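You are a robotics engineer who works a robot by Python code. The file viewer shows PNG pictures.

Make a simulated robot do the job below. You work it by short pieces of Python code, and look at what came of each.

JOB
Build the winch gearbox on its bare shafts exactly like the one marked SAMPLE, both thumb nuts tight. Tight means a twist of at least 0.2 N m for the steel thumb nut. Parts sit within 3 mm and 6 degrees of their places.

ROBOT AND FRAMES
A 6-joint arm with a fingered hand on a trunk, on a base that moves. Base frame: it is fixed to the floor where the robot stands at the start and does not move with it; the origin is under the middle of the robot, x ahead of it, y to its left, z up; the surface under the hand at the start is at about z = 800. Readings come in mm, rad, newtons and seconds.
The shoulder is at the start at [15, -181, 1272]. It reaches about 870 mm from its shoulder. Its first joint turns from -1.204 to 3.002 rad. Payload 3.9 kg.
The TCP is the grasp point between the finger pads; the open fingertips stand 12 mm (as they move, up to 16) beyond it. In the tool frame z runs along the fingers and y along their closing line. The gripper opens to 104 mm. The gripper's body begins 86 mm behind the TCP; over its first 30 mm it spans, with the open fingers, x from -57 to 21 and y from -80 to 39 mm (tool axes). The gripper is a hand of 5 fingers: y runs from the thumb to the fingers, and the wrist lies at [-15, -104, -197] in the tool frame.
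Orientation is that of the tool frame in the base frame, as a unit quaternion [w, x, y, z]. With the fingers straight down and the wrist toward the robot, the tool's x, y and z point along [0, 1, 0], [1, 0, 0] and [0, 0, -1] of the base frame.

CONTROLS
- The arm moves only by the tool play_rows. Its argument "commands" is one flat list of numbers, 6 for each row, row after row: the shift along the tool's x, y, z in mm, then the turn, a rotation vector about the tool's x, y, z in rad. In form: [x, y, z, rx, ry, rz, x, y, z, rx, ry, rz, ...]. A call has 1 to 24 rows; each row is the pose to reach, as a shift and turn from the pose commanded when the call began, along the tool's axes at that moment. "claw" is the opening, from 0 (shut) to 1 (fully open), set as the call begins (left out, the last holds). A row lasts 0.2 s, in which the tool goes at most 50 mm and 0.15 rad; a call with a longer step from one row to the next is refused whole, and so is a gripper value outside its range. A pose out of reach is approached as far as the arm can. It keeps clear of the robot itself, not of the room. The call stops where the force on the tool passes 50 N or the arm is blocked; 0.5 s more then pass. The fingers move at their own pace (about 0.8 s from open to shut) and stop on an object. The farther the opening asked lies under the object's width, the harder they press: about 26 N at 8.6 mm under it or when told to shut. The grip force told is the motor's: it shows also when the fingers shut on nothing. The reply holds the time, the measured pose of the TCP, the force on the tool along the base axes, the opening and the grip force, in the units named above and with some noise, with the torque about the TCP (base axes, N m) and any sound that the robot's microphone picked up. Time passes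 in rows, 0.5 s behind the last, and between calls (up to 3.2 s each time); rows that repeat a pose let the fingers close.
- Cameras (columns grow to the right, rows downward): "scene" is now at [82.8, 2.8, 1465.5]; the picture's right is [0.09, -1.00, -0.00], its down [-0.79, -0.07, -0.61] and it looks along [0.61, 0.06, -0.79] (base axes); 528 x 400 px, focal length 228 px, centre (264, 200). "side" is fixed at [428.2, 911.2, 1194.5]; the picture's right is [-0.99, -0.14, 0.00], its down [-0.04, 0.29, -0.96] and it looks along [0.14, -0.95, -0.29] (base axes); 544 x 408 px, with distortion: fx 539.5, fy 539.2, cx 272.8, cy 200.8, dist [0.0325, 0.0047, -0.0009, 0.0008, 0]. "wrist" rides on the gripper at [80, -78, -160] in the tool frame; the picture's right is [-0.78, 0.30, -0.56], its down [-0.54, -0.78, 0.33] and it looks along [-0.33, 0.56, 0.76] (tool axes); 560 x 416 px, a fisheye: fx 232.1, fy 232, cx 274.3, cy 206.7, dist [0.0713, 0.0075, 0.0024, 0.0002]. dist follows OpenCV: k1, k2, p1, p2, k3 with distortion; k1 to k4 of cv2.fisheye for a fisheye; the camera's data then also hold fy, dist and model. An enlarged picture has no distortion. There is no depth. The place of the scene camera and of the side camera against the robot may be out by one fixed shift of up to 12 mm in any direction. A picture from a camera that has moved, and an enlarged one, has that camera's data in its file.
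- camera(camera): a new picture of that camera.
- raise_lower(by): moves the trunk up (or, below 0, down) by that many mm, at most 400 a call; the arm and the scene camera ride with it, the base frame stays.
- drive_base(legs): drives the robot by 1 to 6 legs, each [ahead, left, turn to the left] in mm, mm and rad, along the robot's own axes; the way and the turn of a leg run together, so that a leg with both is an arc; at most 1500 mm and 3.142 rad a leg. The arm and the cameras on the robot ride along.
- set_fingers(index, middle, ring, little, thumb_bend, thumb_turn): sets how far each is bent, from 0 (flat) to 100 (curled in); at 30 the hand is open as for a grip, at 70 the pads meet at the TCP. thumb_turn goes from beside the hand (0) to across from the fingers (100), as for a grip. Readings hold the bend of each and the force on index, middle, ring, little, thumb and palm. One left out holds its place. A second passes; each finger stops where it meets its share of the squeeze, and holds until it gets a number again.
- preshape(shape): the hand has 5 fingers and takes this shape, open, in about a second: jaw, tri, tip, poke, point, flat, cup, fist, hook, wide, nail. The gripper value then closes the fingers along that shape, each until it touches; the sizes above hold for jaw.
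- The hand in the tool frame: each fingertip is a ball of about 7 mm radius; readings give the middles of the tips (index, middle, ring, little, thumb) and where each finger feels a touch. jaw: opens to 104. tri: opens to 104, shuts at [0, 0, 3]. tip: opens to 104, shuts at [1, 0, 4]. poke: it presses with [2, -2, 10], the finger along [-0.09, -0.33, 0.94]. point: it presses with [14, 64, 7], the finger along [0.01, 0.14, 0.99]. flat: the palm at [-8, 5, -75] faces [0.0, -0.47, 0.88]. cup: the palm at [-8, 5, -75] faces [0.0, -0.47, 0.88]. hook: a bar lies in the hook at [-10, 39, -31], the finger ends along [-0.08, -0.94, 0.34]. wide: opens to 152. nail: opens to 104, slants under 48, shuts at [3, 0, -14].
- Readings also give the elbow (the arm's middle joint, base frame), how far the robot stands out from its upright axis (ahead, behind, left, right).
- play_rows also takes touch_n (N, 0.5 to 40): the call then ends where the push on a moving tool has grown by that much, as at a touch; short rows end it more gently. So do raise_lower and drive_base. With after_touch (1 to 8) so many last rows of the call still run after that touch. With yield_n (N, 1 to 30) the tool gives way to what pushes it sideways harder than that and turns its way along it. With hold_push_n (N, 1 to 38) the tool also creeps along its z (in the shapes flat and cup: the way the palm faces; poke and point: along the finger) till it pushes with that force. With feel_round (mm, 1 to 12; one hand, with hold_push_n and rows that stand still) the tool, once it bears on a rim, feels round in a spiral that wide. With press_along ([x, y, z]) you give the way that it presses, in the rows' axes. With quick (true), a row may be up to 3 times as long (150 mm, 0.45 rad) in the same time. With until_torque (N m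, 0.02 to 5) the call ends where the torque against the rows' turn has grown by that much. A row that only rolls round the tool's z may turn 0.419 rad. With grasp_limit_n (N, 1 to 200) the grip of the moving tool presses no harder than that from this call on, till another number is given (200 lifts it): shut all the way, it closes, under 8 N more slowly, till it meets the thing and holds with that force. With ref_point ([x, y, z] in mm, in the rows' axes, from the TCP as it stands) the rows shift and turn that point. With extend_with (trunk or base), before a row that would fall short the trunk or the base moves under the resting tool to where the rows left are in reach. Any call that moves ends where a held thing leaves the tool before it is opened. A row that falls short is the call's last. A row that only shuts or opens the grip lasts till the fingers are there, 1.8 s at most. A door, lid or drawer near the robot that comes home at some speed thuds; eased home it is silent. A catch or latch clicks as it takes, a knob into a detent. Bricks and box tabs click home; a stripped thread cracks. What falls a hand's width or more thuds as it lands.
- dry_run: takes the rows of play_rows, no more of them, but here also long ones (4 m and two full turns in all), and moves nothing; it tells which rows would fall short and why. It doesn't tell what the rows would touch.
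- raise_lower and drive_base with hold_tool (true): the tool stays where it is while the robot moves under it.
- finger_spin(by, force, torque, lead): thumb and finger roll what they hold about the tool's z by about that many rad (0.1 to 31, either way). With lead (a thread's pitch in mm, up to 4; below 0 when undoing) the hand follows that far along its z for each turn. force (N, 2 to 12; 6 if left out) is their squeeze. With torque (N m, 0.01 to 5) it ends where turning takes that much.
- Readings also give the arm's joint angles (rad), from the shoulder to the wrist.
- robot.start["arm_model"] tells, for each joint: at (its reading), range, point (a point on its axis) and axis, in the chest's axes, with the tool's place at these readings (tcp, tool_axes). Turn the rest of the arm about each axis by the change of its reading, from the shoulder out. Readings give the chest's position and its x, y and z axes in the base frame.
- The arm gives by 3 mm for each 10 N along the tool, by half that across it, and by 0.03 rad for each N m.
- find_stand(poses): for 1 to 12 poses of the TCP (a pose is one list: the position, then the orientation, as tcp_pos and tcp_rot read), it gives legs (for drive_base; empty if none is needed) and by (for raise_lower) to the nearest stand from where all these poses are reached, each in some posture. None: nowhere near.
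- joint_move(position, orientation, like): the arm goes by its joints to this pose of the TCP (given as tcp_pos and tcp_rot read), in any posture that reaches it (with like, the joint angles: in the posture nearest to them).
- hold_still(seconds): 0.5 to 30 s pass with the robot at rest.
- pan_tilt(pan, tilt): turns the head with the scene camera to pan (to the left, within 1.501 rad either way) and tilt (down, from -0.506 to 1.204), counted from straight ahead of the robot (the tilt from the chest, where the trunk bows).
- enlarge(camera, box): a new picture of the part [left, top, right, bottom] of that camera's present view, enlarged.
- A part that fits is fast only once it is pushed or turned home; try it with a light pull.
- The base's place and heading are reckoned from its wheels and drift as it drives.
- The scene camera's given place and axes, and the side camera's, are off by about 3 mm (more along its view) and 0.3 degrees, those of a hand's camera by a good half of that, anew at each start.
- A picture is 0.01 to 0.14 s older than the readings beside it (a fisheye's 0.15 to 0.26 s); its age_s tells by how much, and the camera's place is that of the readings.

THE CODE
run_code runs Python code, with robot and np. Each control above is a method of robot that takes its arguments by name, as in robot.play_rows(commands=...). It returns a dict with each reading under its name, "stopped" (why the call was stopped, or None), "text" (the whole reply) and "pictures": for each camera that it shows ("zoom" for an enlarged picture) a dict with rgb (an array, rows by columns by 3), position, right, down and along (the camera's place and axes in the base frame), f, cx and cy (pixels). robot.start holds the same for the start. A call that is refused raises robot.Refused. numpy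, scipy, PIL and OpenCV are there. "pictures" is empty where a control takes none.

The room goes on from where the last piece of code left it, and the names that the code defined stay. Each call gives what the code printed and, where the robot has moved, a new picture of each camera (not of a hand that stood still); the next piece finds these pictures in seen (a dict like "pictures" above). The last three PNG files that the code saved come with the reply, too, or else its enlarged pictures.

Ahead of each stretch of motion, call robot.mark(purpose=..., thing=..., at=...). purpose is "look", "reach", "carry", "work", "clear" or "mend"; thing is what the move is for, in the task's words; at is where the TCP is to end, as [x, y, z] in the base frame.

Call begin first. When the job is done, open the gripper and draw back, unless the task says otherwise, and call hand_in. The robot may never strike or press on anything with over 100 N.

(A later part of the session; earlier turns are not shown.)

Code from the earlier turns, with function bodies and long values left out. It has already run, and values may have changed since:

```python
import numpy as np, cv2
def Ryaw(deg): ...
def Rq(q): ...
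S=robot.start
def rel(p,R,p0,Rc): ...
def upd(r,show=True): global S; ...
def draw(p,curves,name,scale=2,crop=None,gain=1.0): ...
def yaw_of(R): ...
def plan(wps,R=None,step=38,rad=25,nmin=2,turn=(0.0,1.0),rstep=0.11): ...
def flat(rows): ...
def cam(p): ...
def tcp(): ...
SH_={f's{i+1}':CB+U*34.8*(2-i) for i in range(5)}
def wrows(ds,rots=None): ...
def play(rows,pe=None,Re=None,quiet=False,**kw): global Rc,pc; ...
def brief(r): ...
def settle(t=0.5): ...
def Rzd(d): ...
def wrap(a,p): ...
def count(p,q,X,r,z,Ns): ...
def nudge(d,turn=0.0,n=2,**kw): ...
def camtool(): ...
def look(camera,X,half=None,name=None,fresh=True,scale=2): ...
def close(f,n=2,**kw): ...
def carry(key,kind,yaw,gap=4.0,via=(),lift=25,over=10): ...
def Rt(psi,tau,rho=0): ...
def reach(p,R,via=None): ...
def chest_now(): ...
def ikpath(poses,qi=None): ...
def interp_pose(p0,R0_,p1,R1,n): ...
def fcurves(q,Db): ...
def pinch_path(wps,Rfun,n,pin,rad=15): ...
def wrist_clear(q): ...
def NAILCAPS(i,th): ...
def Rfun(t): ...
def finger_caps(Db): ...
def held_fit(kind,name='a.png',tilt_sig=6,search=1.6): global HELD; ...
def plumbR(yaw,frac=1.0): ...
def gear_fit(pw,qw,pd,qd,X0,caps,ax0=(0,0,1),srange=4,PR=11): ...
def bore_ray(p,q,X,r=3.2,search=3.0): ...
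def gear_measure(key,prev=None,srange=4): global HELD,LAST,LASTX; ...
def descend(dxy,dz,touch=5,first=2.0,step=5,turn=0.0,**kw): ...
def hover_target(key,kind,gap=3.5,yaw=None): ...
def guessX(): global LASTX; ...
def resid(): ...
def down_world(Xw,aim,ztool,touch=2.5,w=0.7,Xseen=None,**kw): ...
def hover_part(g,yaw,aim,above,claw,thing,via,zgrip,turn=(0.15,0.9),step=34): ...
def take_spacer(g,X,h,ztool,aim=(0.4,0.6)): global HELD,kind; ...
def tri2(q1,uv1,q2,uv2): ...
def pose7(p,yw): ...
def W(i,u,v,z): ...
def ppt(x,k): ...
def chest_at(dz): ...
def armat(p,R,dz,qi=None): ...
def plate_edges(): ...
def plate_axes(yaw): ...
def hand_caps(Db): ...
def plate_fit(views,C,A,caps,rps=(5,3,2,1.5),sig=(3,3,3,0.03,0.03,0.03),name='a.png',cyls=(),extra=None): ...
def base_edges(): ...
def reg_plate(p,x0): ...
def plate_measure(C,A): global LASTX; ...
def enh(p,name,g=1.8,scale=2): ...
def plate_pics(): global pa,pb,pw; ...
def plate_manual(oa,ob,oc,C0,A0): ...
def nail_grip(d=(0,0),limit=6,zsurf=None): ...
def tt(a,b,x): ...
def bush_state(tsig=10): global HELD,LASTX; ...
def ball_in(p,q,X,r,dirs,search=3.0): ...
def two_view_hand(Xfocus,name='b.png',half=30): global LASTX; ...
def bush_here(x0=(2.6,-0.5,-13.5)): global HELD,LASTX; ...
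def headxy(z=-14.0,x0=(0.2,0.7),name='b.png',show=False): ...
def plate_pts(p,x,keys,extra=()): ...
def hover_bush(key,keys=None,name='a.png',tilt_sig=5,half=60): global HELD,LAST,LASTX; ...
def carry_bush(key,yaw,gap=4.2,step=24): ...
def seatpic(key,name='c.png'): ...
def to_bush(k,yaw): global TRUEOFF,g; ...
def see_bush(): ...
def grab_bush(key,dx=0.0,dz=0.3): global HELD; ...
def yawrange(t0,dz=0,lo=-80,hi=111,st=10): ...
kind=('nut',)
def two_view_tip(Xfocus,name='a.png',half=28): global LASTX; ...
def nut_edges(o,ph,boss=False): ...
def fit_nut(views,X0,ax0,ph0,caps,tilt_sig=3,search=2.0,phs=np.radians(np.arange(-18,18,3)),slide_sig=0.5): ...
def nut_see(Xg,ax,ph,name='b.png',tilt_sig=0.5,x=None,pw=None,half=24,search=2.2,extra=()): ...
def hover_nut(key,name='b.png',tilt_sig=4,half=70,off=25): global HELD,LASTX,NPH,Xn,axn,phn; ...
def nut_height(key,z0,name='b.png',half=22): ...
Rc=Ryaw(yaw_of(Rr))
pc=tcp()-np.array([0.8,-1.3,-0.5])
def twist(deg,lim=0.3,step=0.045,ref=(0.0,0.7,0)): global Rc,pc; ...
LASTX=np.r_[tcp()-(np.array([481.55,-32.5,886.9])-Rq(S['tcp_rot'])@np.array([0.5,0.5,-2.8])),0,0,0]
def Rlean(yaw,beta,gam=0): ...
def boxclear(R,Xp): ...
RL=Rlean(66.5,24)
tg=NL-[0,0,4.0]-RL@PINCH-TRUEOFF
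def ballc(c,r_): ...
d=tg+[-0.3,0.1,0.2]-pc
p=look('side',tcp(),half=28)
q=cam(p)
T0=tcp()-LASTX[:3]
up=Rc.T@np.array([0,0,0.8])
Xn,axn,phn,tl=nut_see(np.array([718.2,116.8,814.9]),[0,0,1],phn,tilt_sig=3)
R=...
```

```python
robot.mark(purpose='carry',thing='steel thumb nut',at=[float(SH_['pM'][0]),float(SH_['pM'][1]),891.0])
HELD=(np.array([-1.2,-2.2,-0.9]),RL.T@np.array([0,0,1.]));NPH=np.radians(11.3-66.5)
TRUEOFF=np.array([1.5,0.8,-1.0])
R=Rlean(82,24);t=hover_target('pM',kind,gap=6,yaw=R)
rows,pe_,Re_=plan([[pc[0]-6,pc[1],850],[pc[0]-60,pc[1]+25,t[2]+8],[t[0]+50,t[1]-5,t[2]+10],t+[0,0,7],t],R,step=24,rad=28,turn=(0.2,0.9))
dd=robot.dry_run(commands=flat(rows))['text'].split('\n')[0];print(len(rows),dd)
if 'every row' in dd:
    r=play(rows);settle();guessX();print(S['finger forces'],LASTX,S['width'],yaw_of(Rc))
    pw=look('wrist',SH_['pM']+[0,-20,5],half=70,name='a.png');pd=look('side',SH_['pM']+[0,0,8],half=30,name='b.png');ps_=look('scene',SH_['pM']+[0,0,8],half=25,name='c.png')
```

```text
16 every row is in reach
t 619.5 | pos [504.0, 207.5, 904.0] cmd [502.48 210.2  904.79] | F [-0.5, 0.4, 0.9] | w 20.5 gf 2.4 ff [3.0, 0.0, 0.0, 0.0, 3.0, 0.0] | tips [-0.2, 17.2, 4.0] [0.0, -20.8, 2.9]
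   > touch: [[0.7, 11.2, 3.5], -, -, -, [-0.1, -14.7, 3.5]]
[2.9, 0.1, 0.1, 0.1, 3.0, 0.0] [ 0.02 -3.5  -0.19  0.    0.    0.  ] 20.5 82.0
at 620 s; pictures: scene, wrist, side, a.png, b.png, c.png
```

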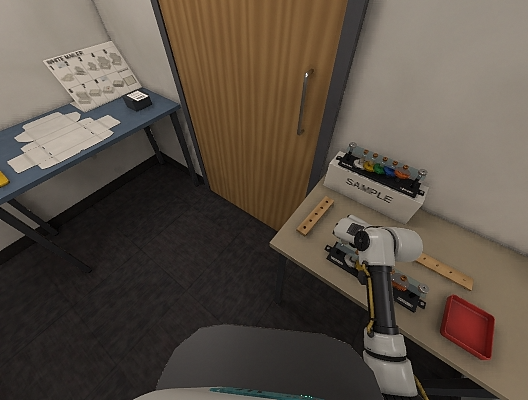

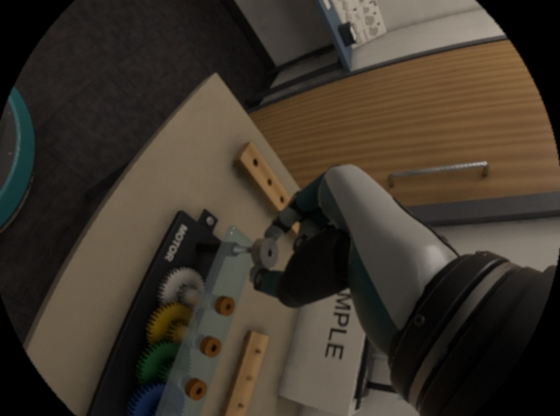

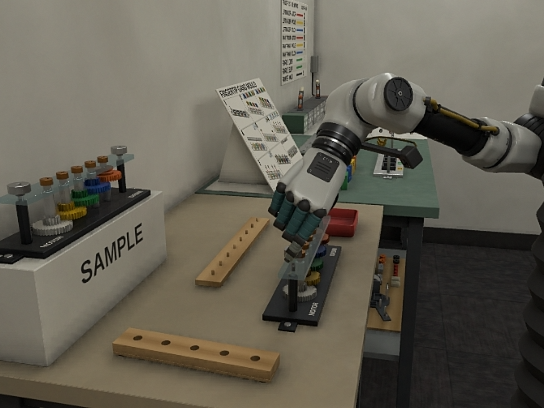

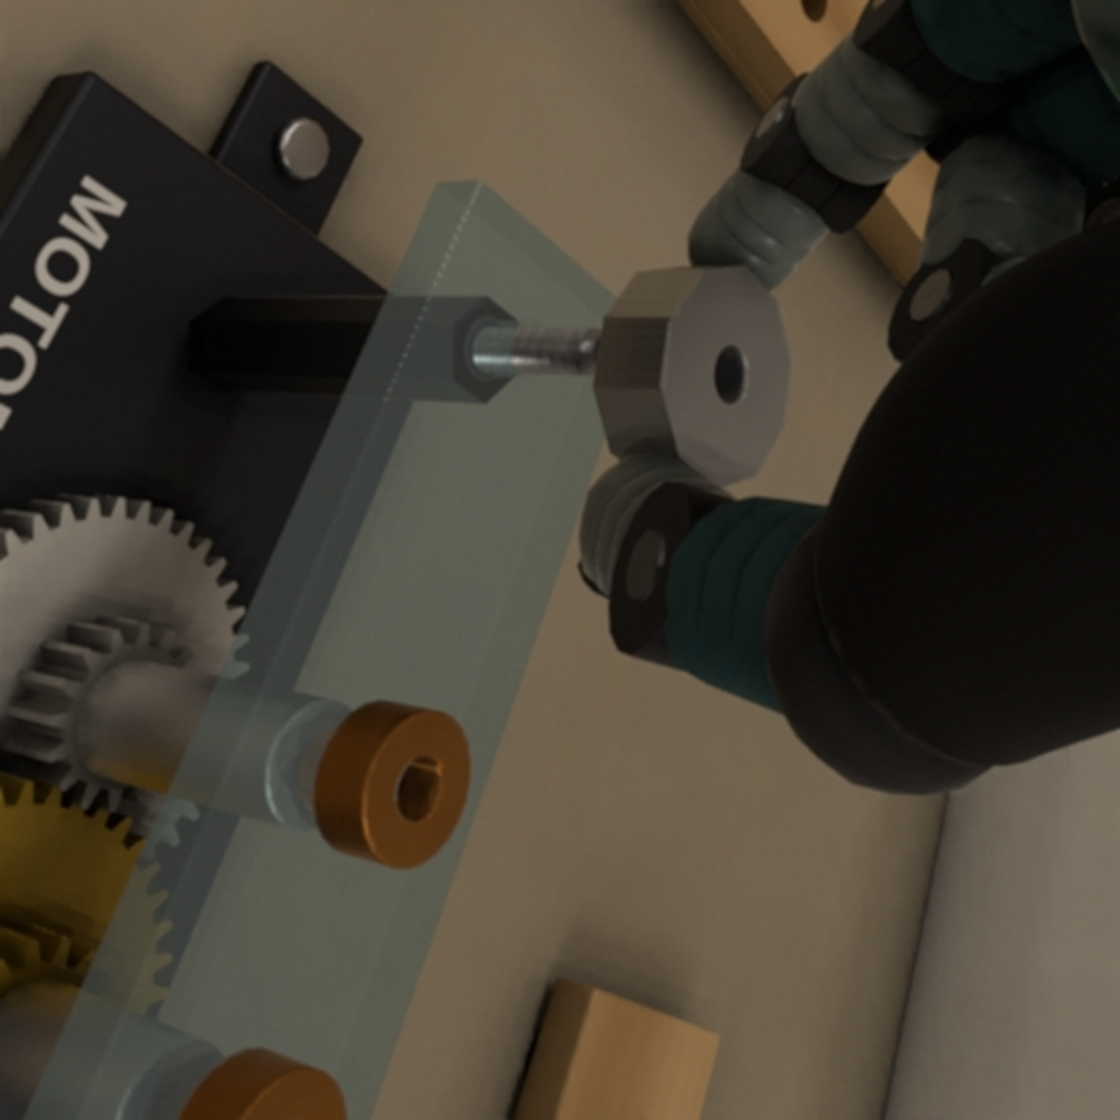

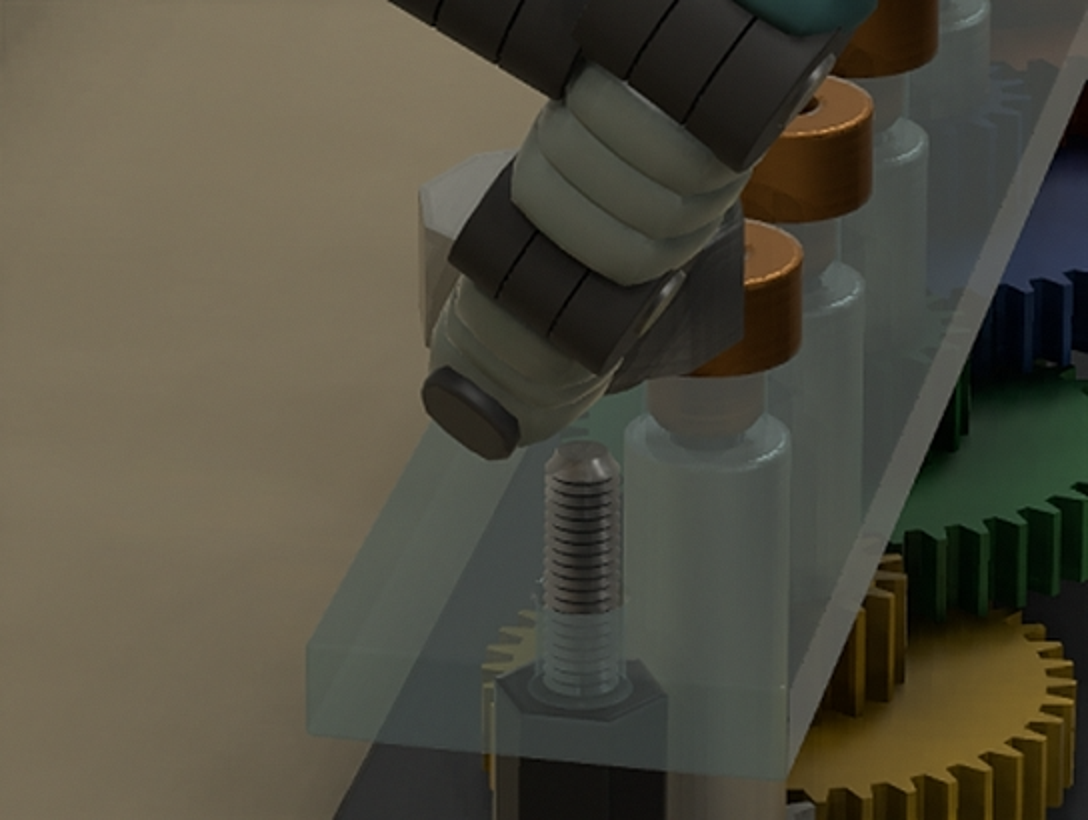

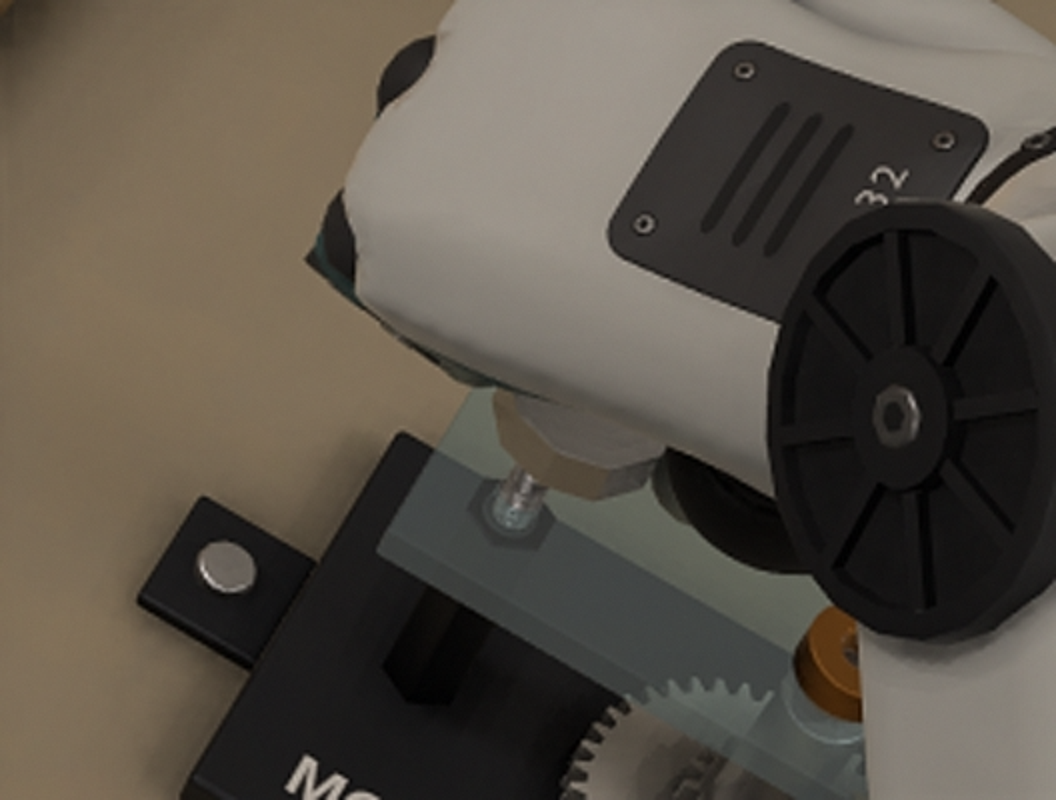

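```python
LASTX[:3]=[0.0,-1.5,0.2]
off=hover_nut('pM',half=75,off=20)
```

```text
reg [-0.21 -1.61 -0.8 ] true-cmd [ 1.73 -1.1  -0.39] inl 0.74/129
nut [504.75 206.56 904.49] slide [0.4  0.15 0.59] tilt [-0.61  0.43] corner 28.3 in tool [-1.43 -2.24 -0.11] inl ['0.65/111', '0.66/56']
bottom off post [ 0.5  -2.27  5.39] top off [ 0.35 -2.16 19.39]
at 620 s; pictures: a.png, b.png
```

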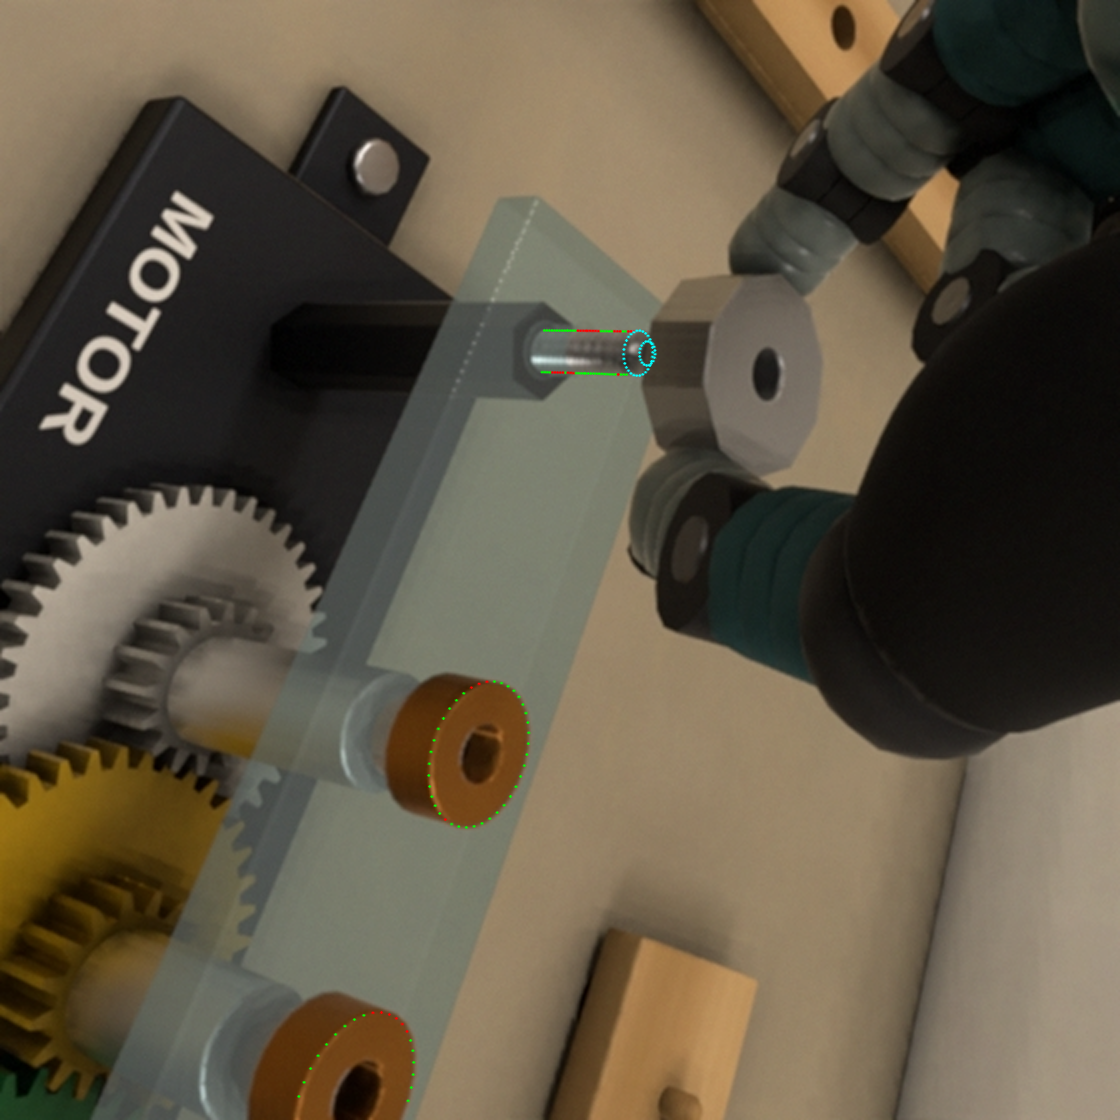

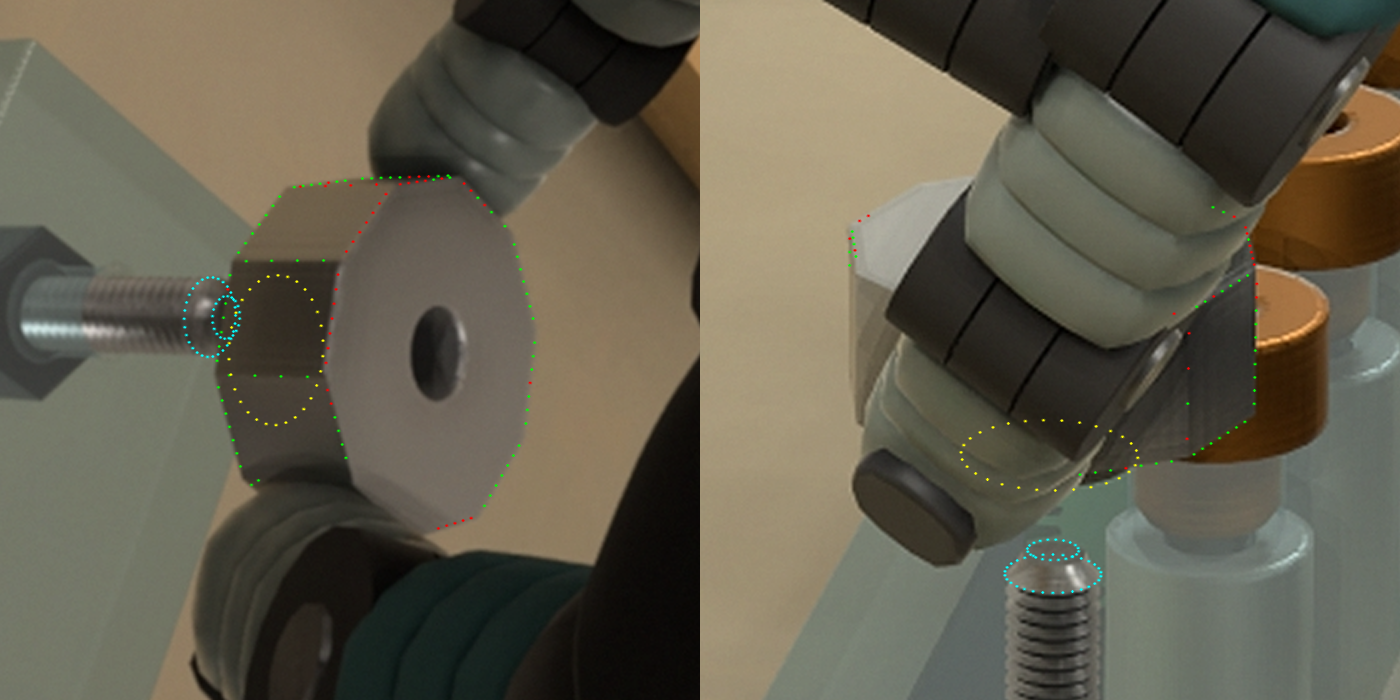

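```python
r=descend((-0.4,1.7),4.0,touch=2.0,first=1.5,step=2.5);settle();print(S['finger forces'],S['mean force'])
off=hover_nut('pM',half=75,off=20)
```

```text
t 621.1 | pos [502.9, 208.9, 899.5] cmd [502.08 211.9  900.79] | F [-0.2, -0.3, -0.6] | w 20.2 gf 2.9 ff [2.9, 0.0, 0.0, 0.0, 2.9, 0.0] | tips [-0.2, 17.2, 4.0] [1.5, -21.3, 2.7]
   > touch: [[0.0, 11.8, 3.3], -, -, -, [-0.6, -14.2, 2.9]]
[2.9, 0.0, 0.0, 0.1, 2.9, 0.1] [0.07, 0.25, -0.66]
reg [-0.46 -1.98 -1.14] true-cmd [ 1.38 -0.73 -0.05] inl 0.81/111
nut [504.17 208.83 900.63] slide [0.41 0.15 0.61] tilt [-1.23  0.38] corner 26.0 in tool [-1.51 -2.01  0.11] inl ['0.72/113', '0.80/61']
bottom off post [0.07 0.02 1.54] top off [-0.23  0.11 15.53]
at 622 s; pictures: scene, wrist, side, a.png, b.png
```

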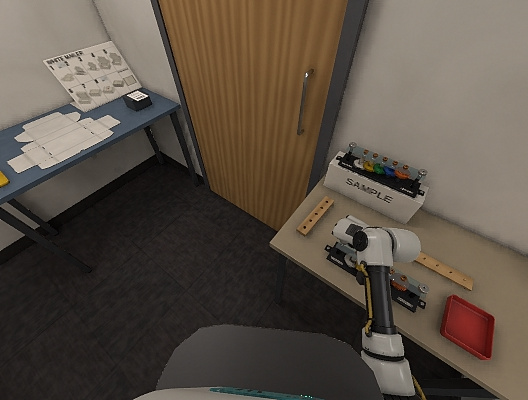

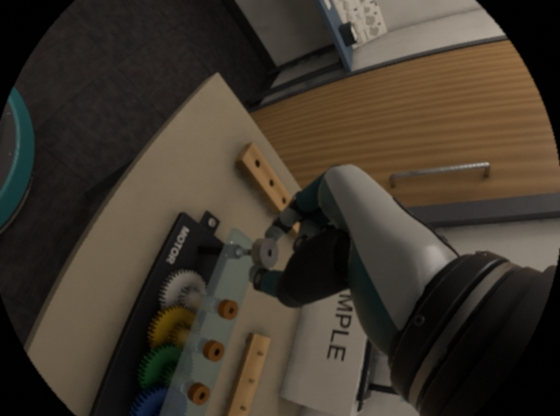

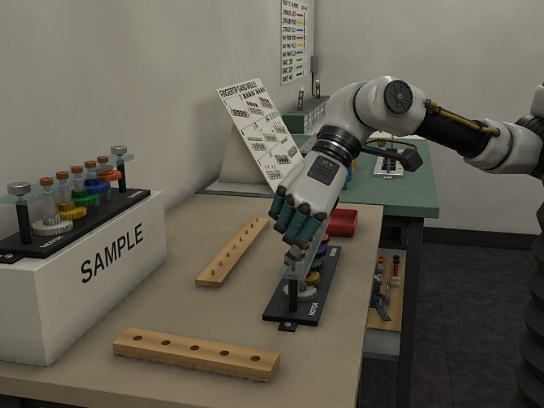

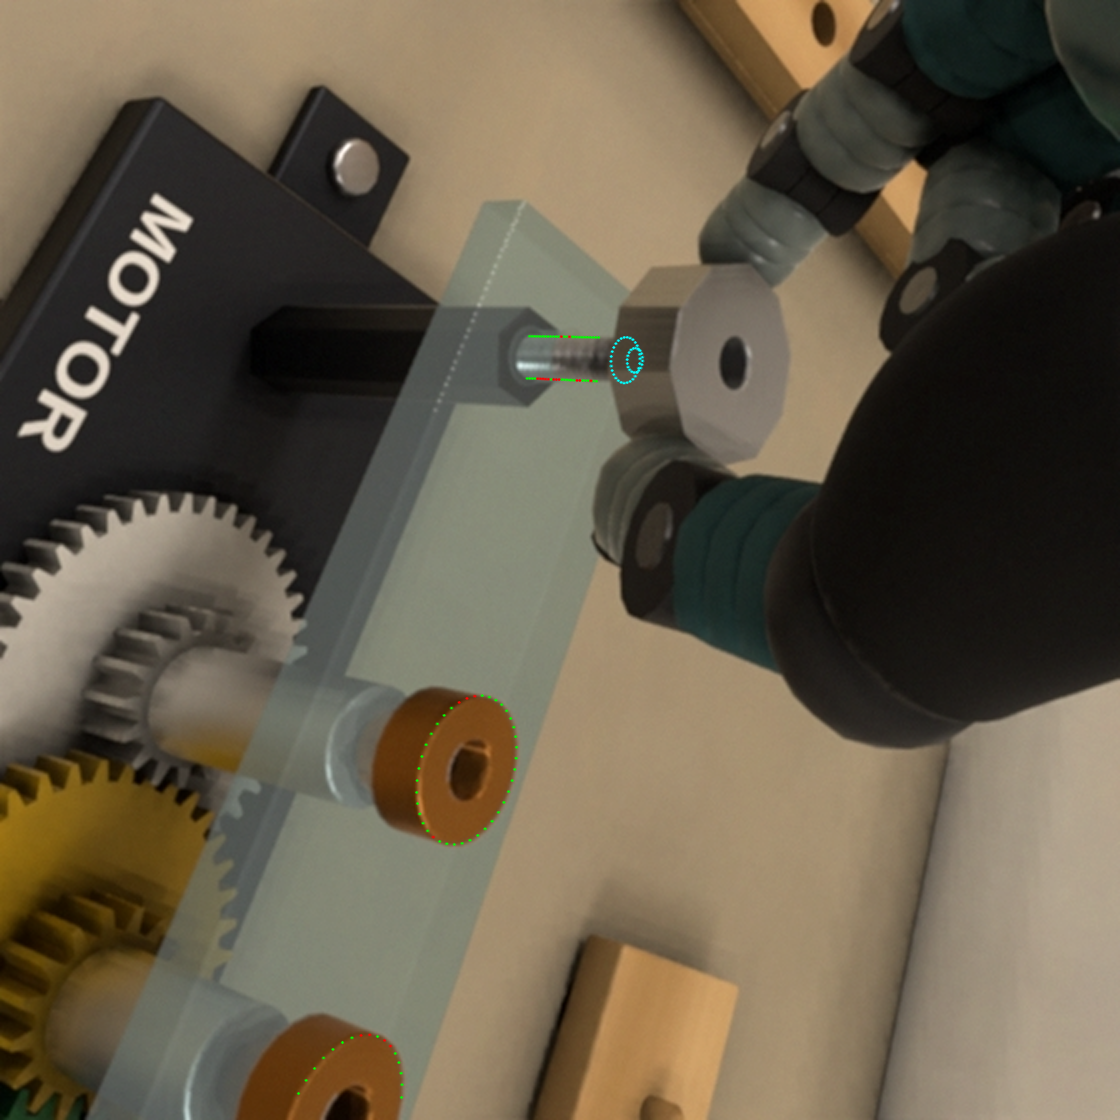

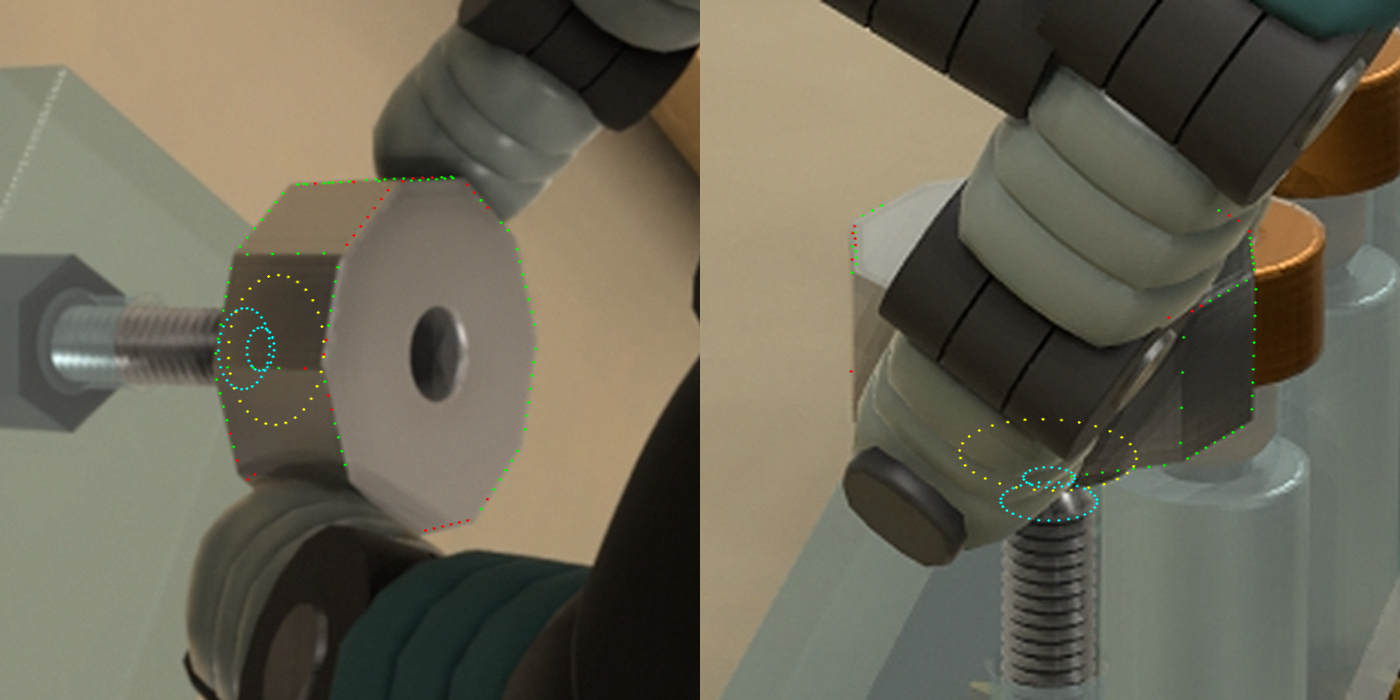

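```python
r=play(wrows([[-0.15,-0.1,-z] for z in (1.5,3.5,5.5,7.5,9.0,10.0,10.8)]),touch_n=1.8);settle();print(S['finger forces'],S['mean force'])
off=hover_nut('pM',half=75,off=20)
```

```text
t 623.9 | pos [503.5, 210.2, 890.3] cmd [501.93 211.8  891.49] | F [-0.2, -0.1, 2.1] | w 19.8 gf 3.0 ff [3.2, 0.0, 0.0, 0.0, 3.3, 0.0] | tips [-0.2, 17.2, 4.0] [0.0, -20.2, 3.1]
   > touch: [[0.7, 12.3, 4.0], -, -, -, [0.7, -14.3, 3.2]]
   > stopped in row 7: the force on the tool changed by as much as was asked; the commanded pose now lies on the row's line, as far along as the tool got
[3.2, 0.0, 0.1, 0.0, 3.3, 0.1] [-0.09, -0.22, 1.24]
reg [ 0.52 -0.92 -0.24] true-cmd [ 1.05 -0.68 -0.95] inl 0.78/77
nut [504.12 208.93 890.94] slide [0.37 0.13 0.54] tilt [-1.36  0.27] corner 25.8 in tool [-2.02 -1.82 -0.15] inl ['0.69/110', '0.60/75']
bottom off post [ 0.06  0.14 -8.16] top off [-0.27  0.21  5.84]
at 624 s; pictures: scene, wrist, side, a.png, b.png
```

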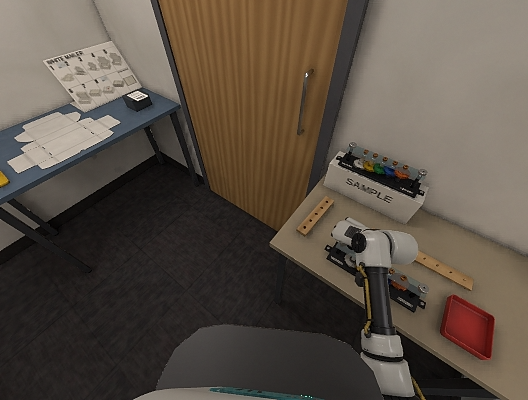

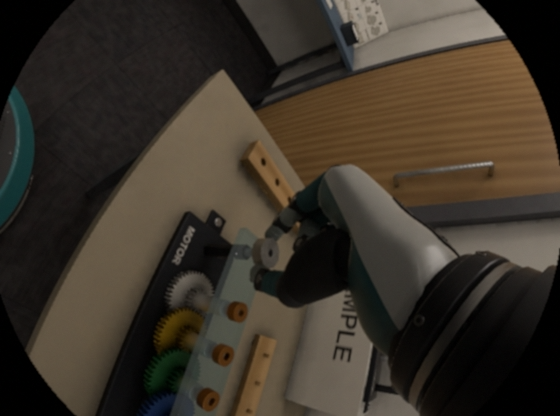

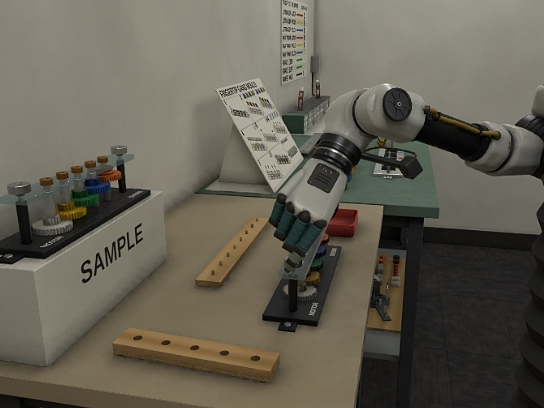

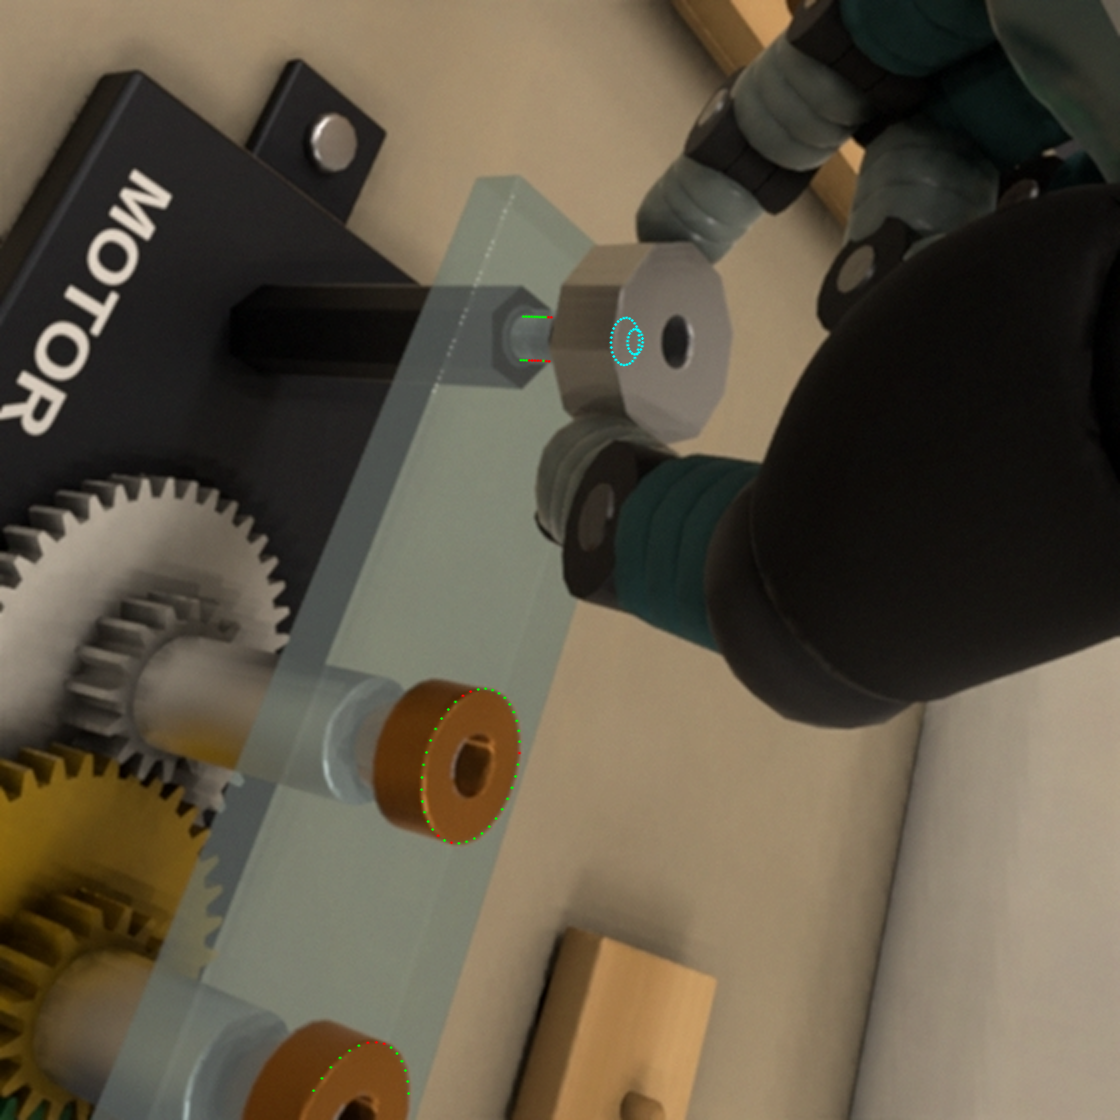

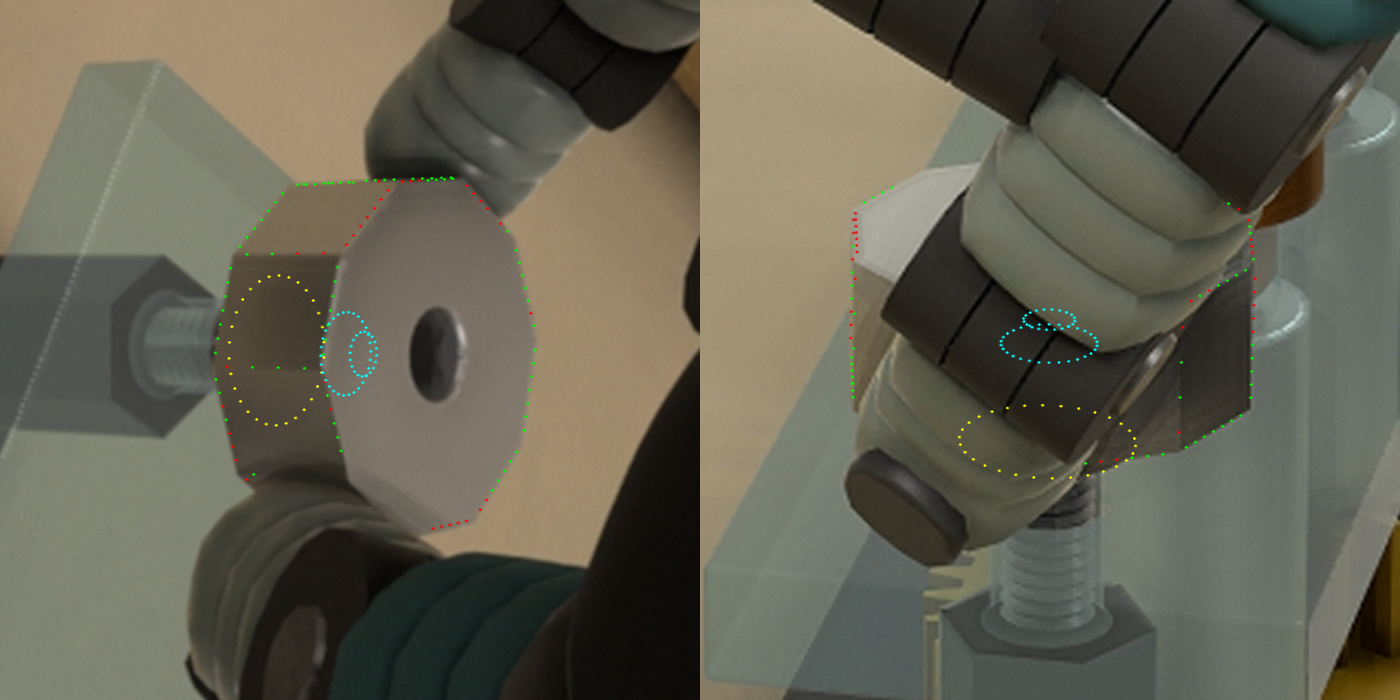

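```python
robot.mark(purpose='work',thing='steel thumb nut',at=[float(SH_['pM'][0]),float(SH_['pM'][1]),886.5])
NM=np.array([504.3,208.85,890.9]);TRUEOFF=np.array([1.4,0.4,-0.9])
t=NM-Ryaw(45)@np.array([0.5,-1.0,-0.5])-TRUEOFF;print(t,pc)
rows,pe_,Re_=plan([t],45,step=30,rstep=0.10);print(len(rows),robot.dry_run(commands=flat(rows))['text'].split('\n')[0])
r=play([[0,0,0,0,0,0]]*1+rows,claw=0.33,grasp_limit_n=200);settle();guessX()
HELD=(np.array([0.5,-1.0,-0.5]),np.array([0,0,-1.]));NPH=np.radians(25.8-45);off=hover_nut('pM',tilt_sig=2)
```

```text
[503.96 208.8  891.3 ] [501.93 211.8  891.49]
9 every row is in reach
t 627.4 | pos [506.5, 207.0, 889.7] cmd [503.96 208.8  891.3 ] | F [0.6, 0.3, 0.6] | w 36.2 gf 0.1 ff [0.0, 0.0, 0.1, 0.0, 0.1, 0.0] | tips [0.7, 23.6, 3.5] [0.0, -24.7, 3.4]
reg [ 0.09 -2.36 -1.92] true-cmd [ 1.05 -0.24 -0.68] inl 0.94/33
nut [504.25 209.35 891.02] slide [ 0.53 -0.01  0.36] tilt [-0.27  1.34] corner 25.9 in tool [ 0.71  0.38 -0.76] inl ['0.52/141', '0.64/132']
bottom off post [-0.08  0.3  -8.08] top off [-0.15  0.62  5.92]
at 628 s; pictures: scene, wrist, side, a.png, b.png
```

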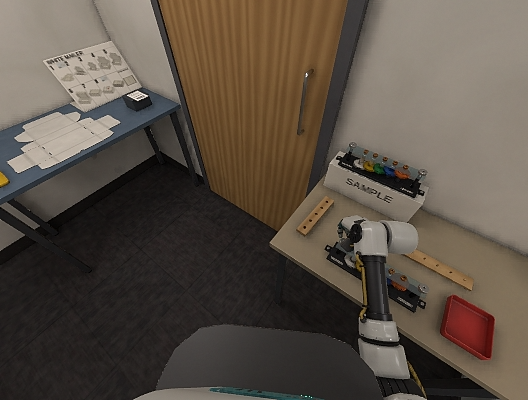

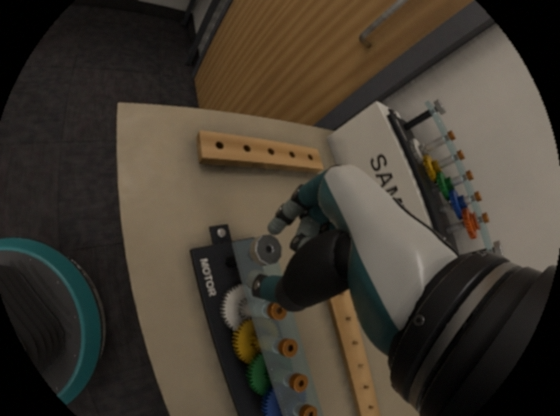

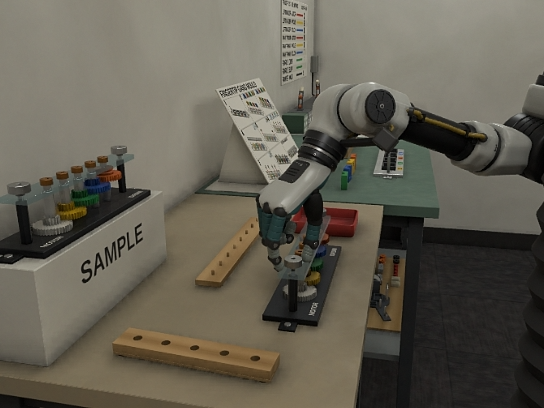

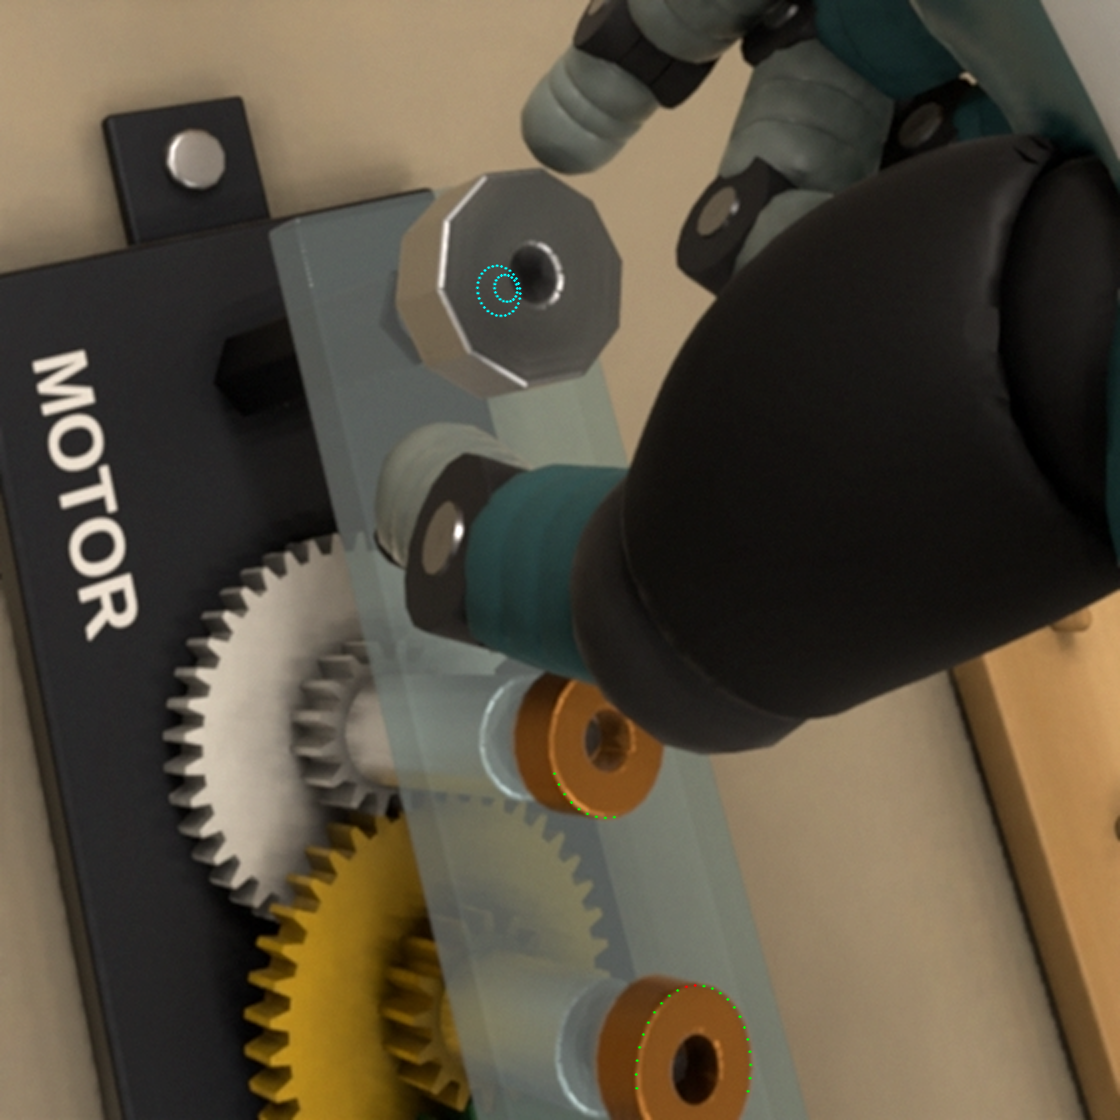

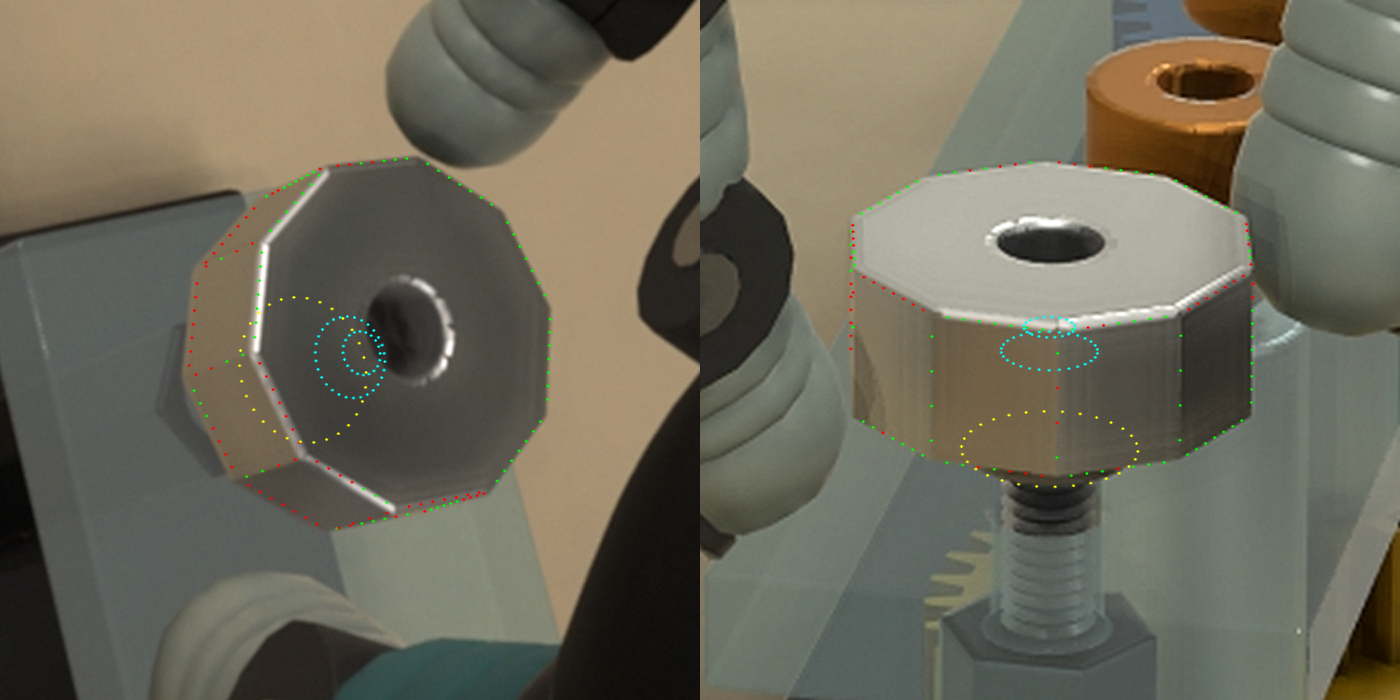

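```python
b4=tcp();r=robot.finger_spin(by=18.0,lead=1.3,force=6);upd(r,False);brief(r);print(r['stopped'],tcp()-b4,yaw_of(Rq(S['tcp_rot'])))
zM=nut_height('pM',887.5)
```

```text
t 679.9 | pos [504.6, 206.4, 885.9] cmd [503.96 208.8  891.3 ] | F [0.6, -0.1, 0.6] | w 26.9 gf 0.0 ff [0.0, 0.0, 0.0, 0.0, 0.2, 0.1] | tips [6.8, 20.4, 4.2] [-7.6, -19.4, 2.9]
   > mean force: [-0.18, -0.6, -0.21]
   > fingers rolled: 17.977
   > strokes: 25
None [-0.5  0.2 -2.8] 44.82256003323721
top 886.90 corner 10.5 dx -0.2 gap to plate -0.10
at 680 s; pictures: scene, wrist, side, b.png
```

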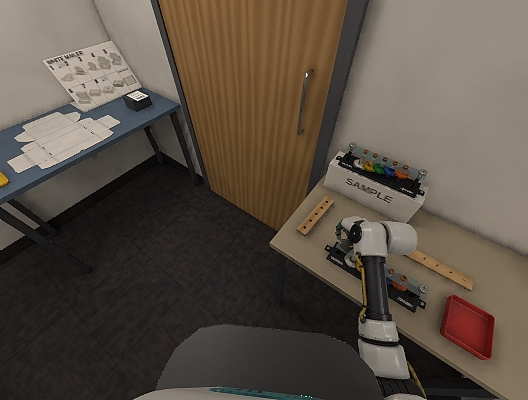

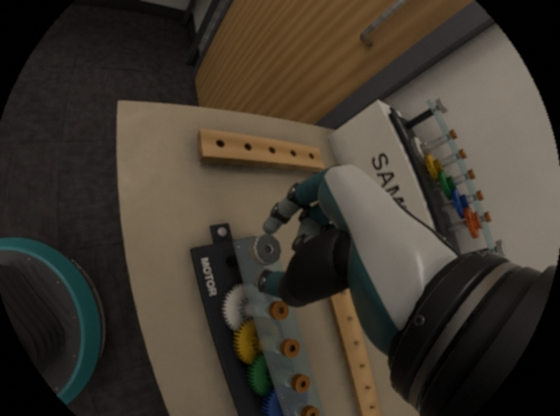

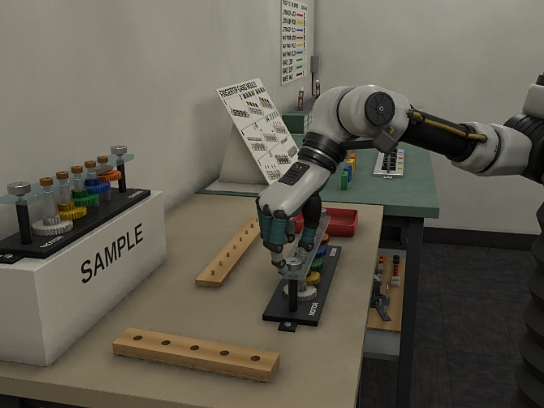

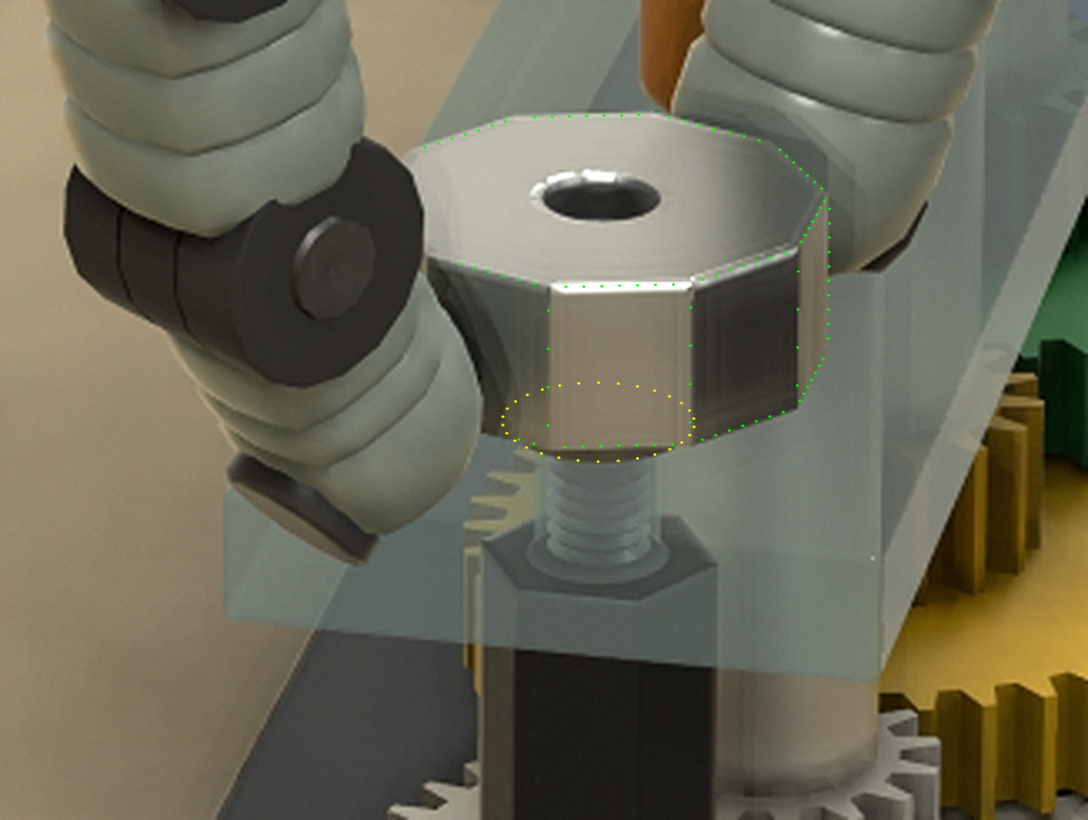

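```python
b4=tcp();r=robot.finger_spin(by=2.4,lead=1.0,force=8);upd(r,False);brief(r);print(r['stopped'],tcp()-b4,yaw_of(Rq(S['tcp_rot'])))
zM=nut_height('pM',887.0)
```

```text
t 694.9 | pos [504.8, 206.4, 885.5] cmd [503.96 208.8  891.3 ] | F [-0.3, 0.0, 0.0] | w 28.5 gf 0.0 ff [0.0, 0.1, 0.0, 0.0, 0.1, 0.0] | tips [8.0, 20.8, 3.9] [-8.5, -19.6, 2.8]
   > mean force: [-0.08, -0.66, -0.02]
   > fingers rolled: 2.443
   > strokes: 6
None [ 0.2  0.  -0.4] 44.82256003323721
top 886.70 corner 4.5 dx -0.2 gap to plate -0.30
at 695 s; pictures: scene, wrist, side, b.png
```

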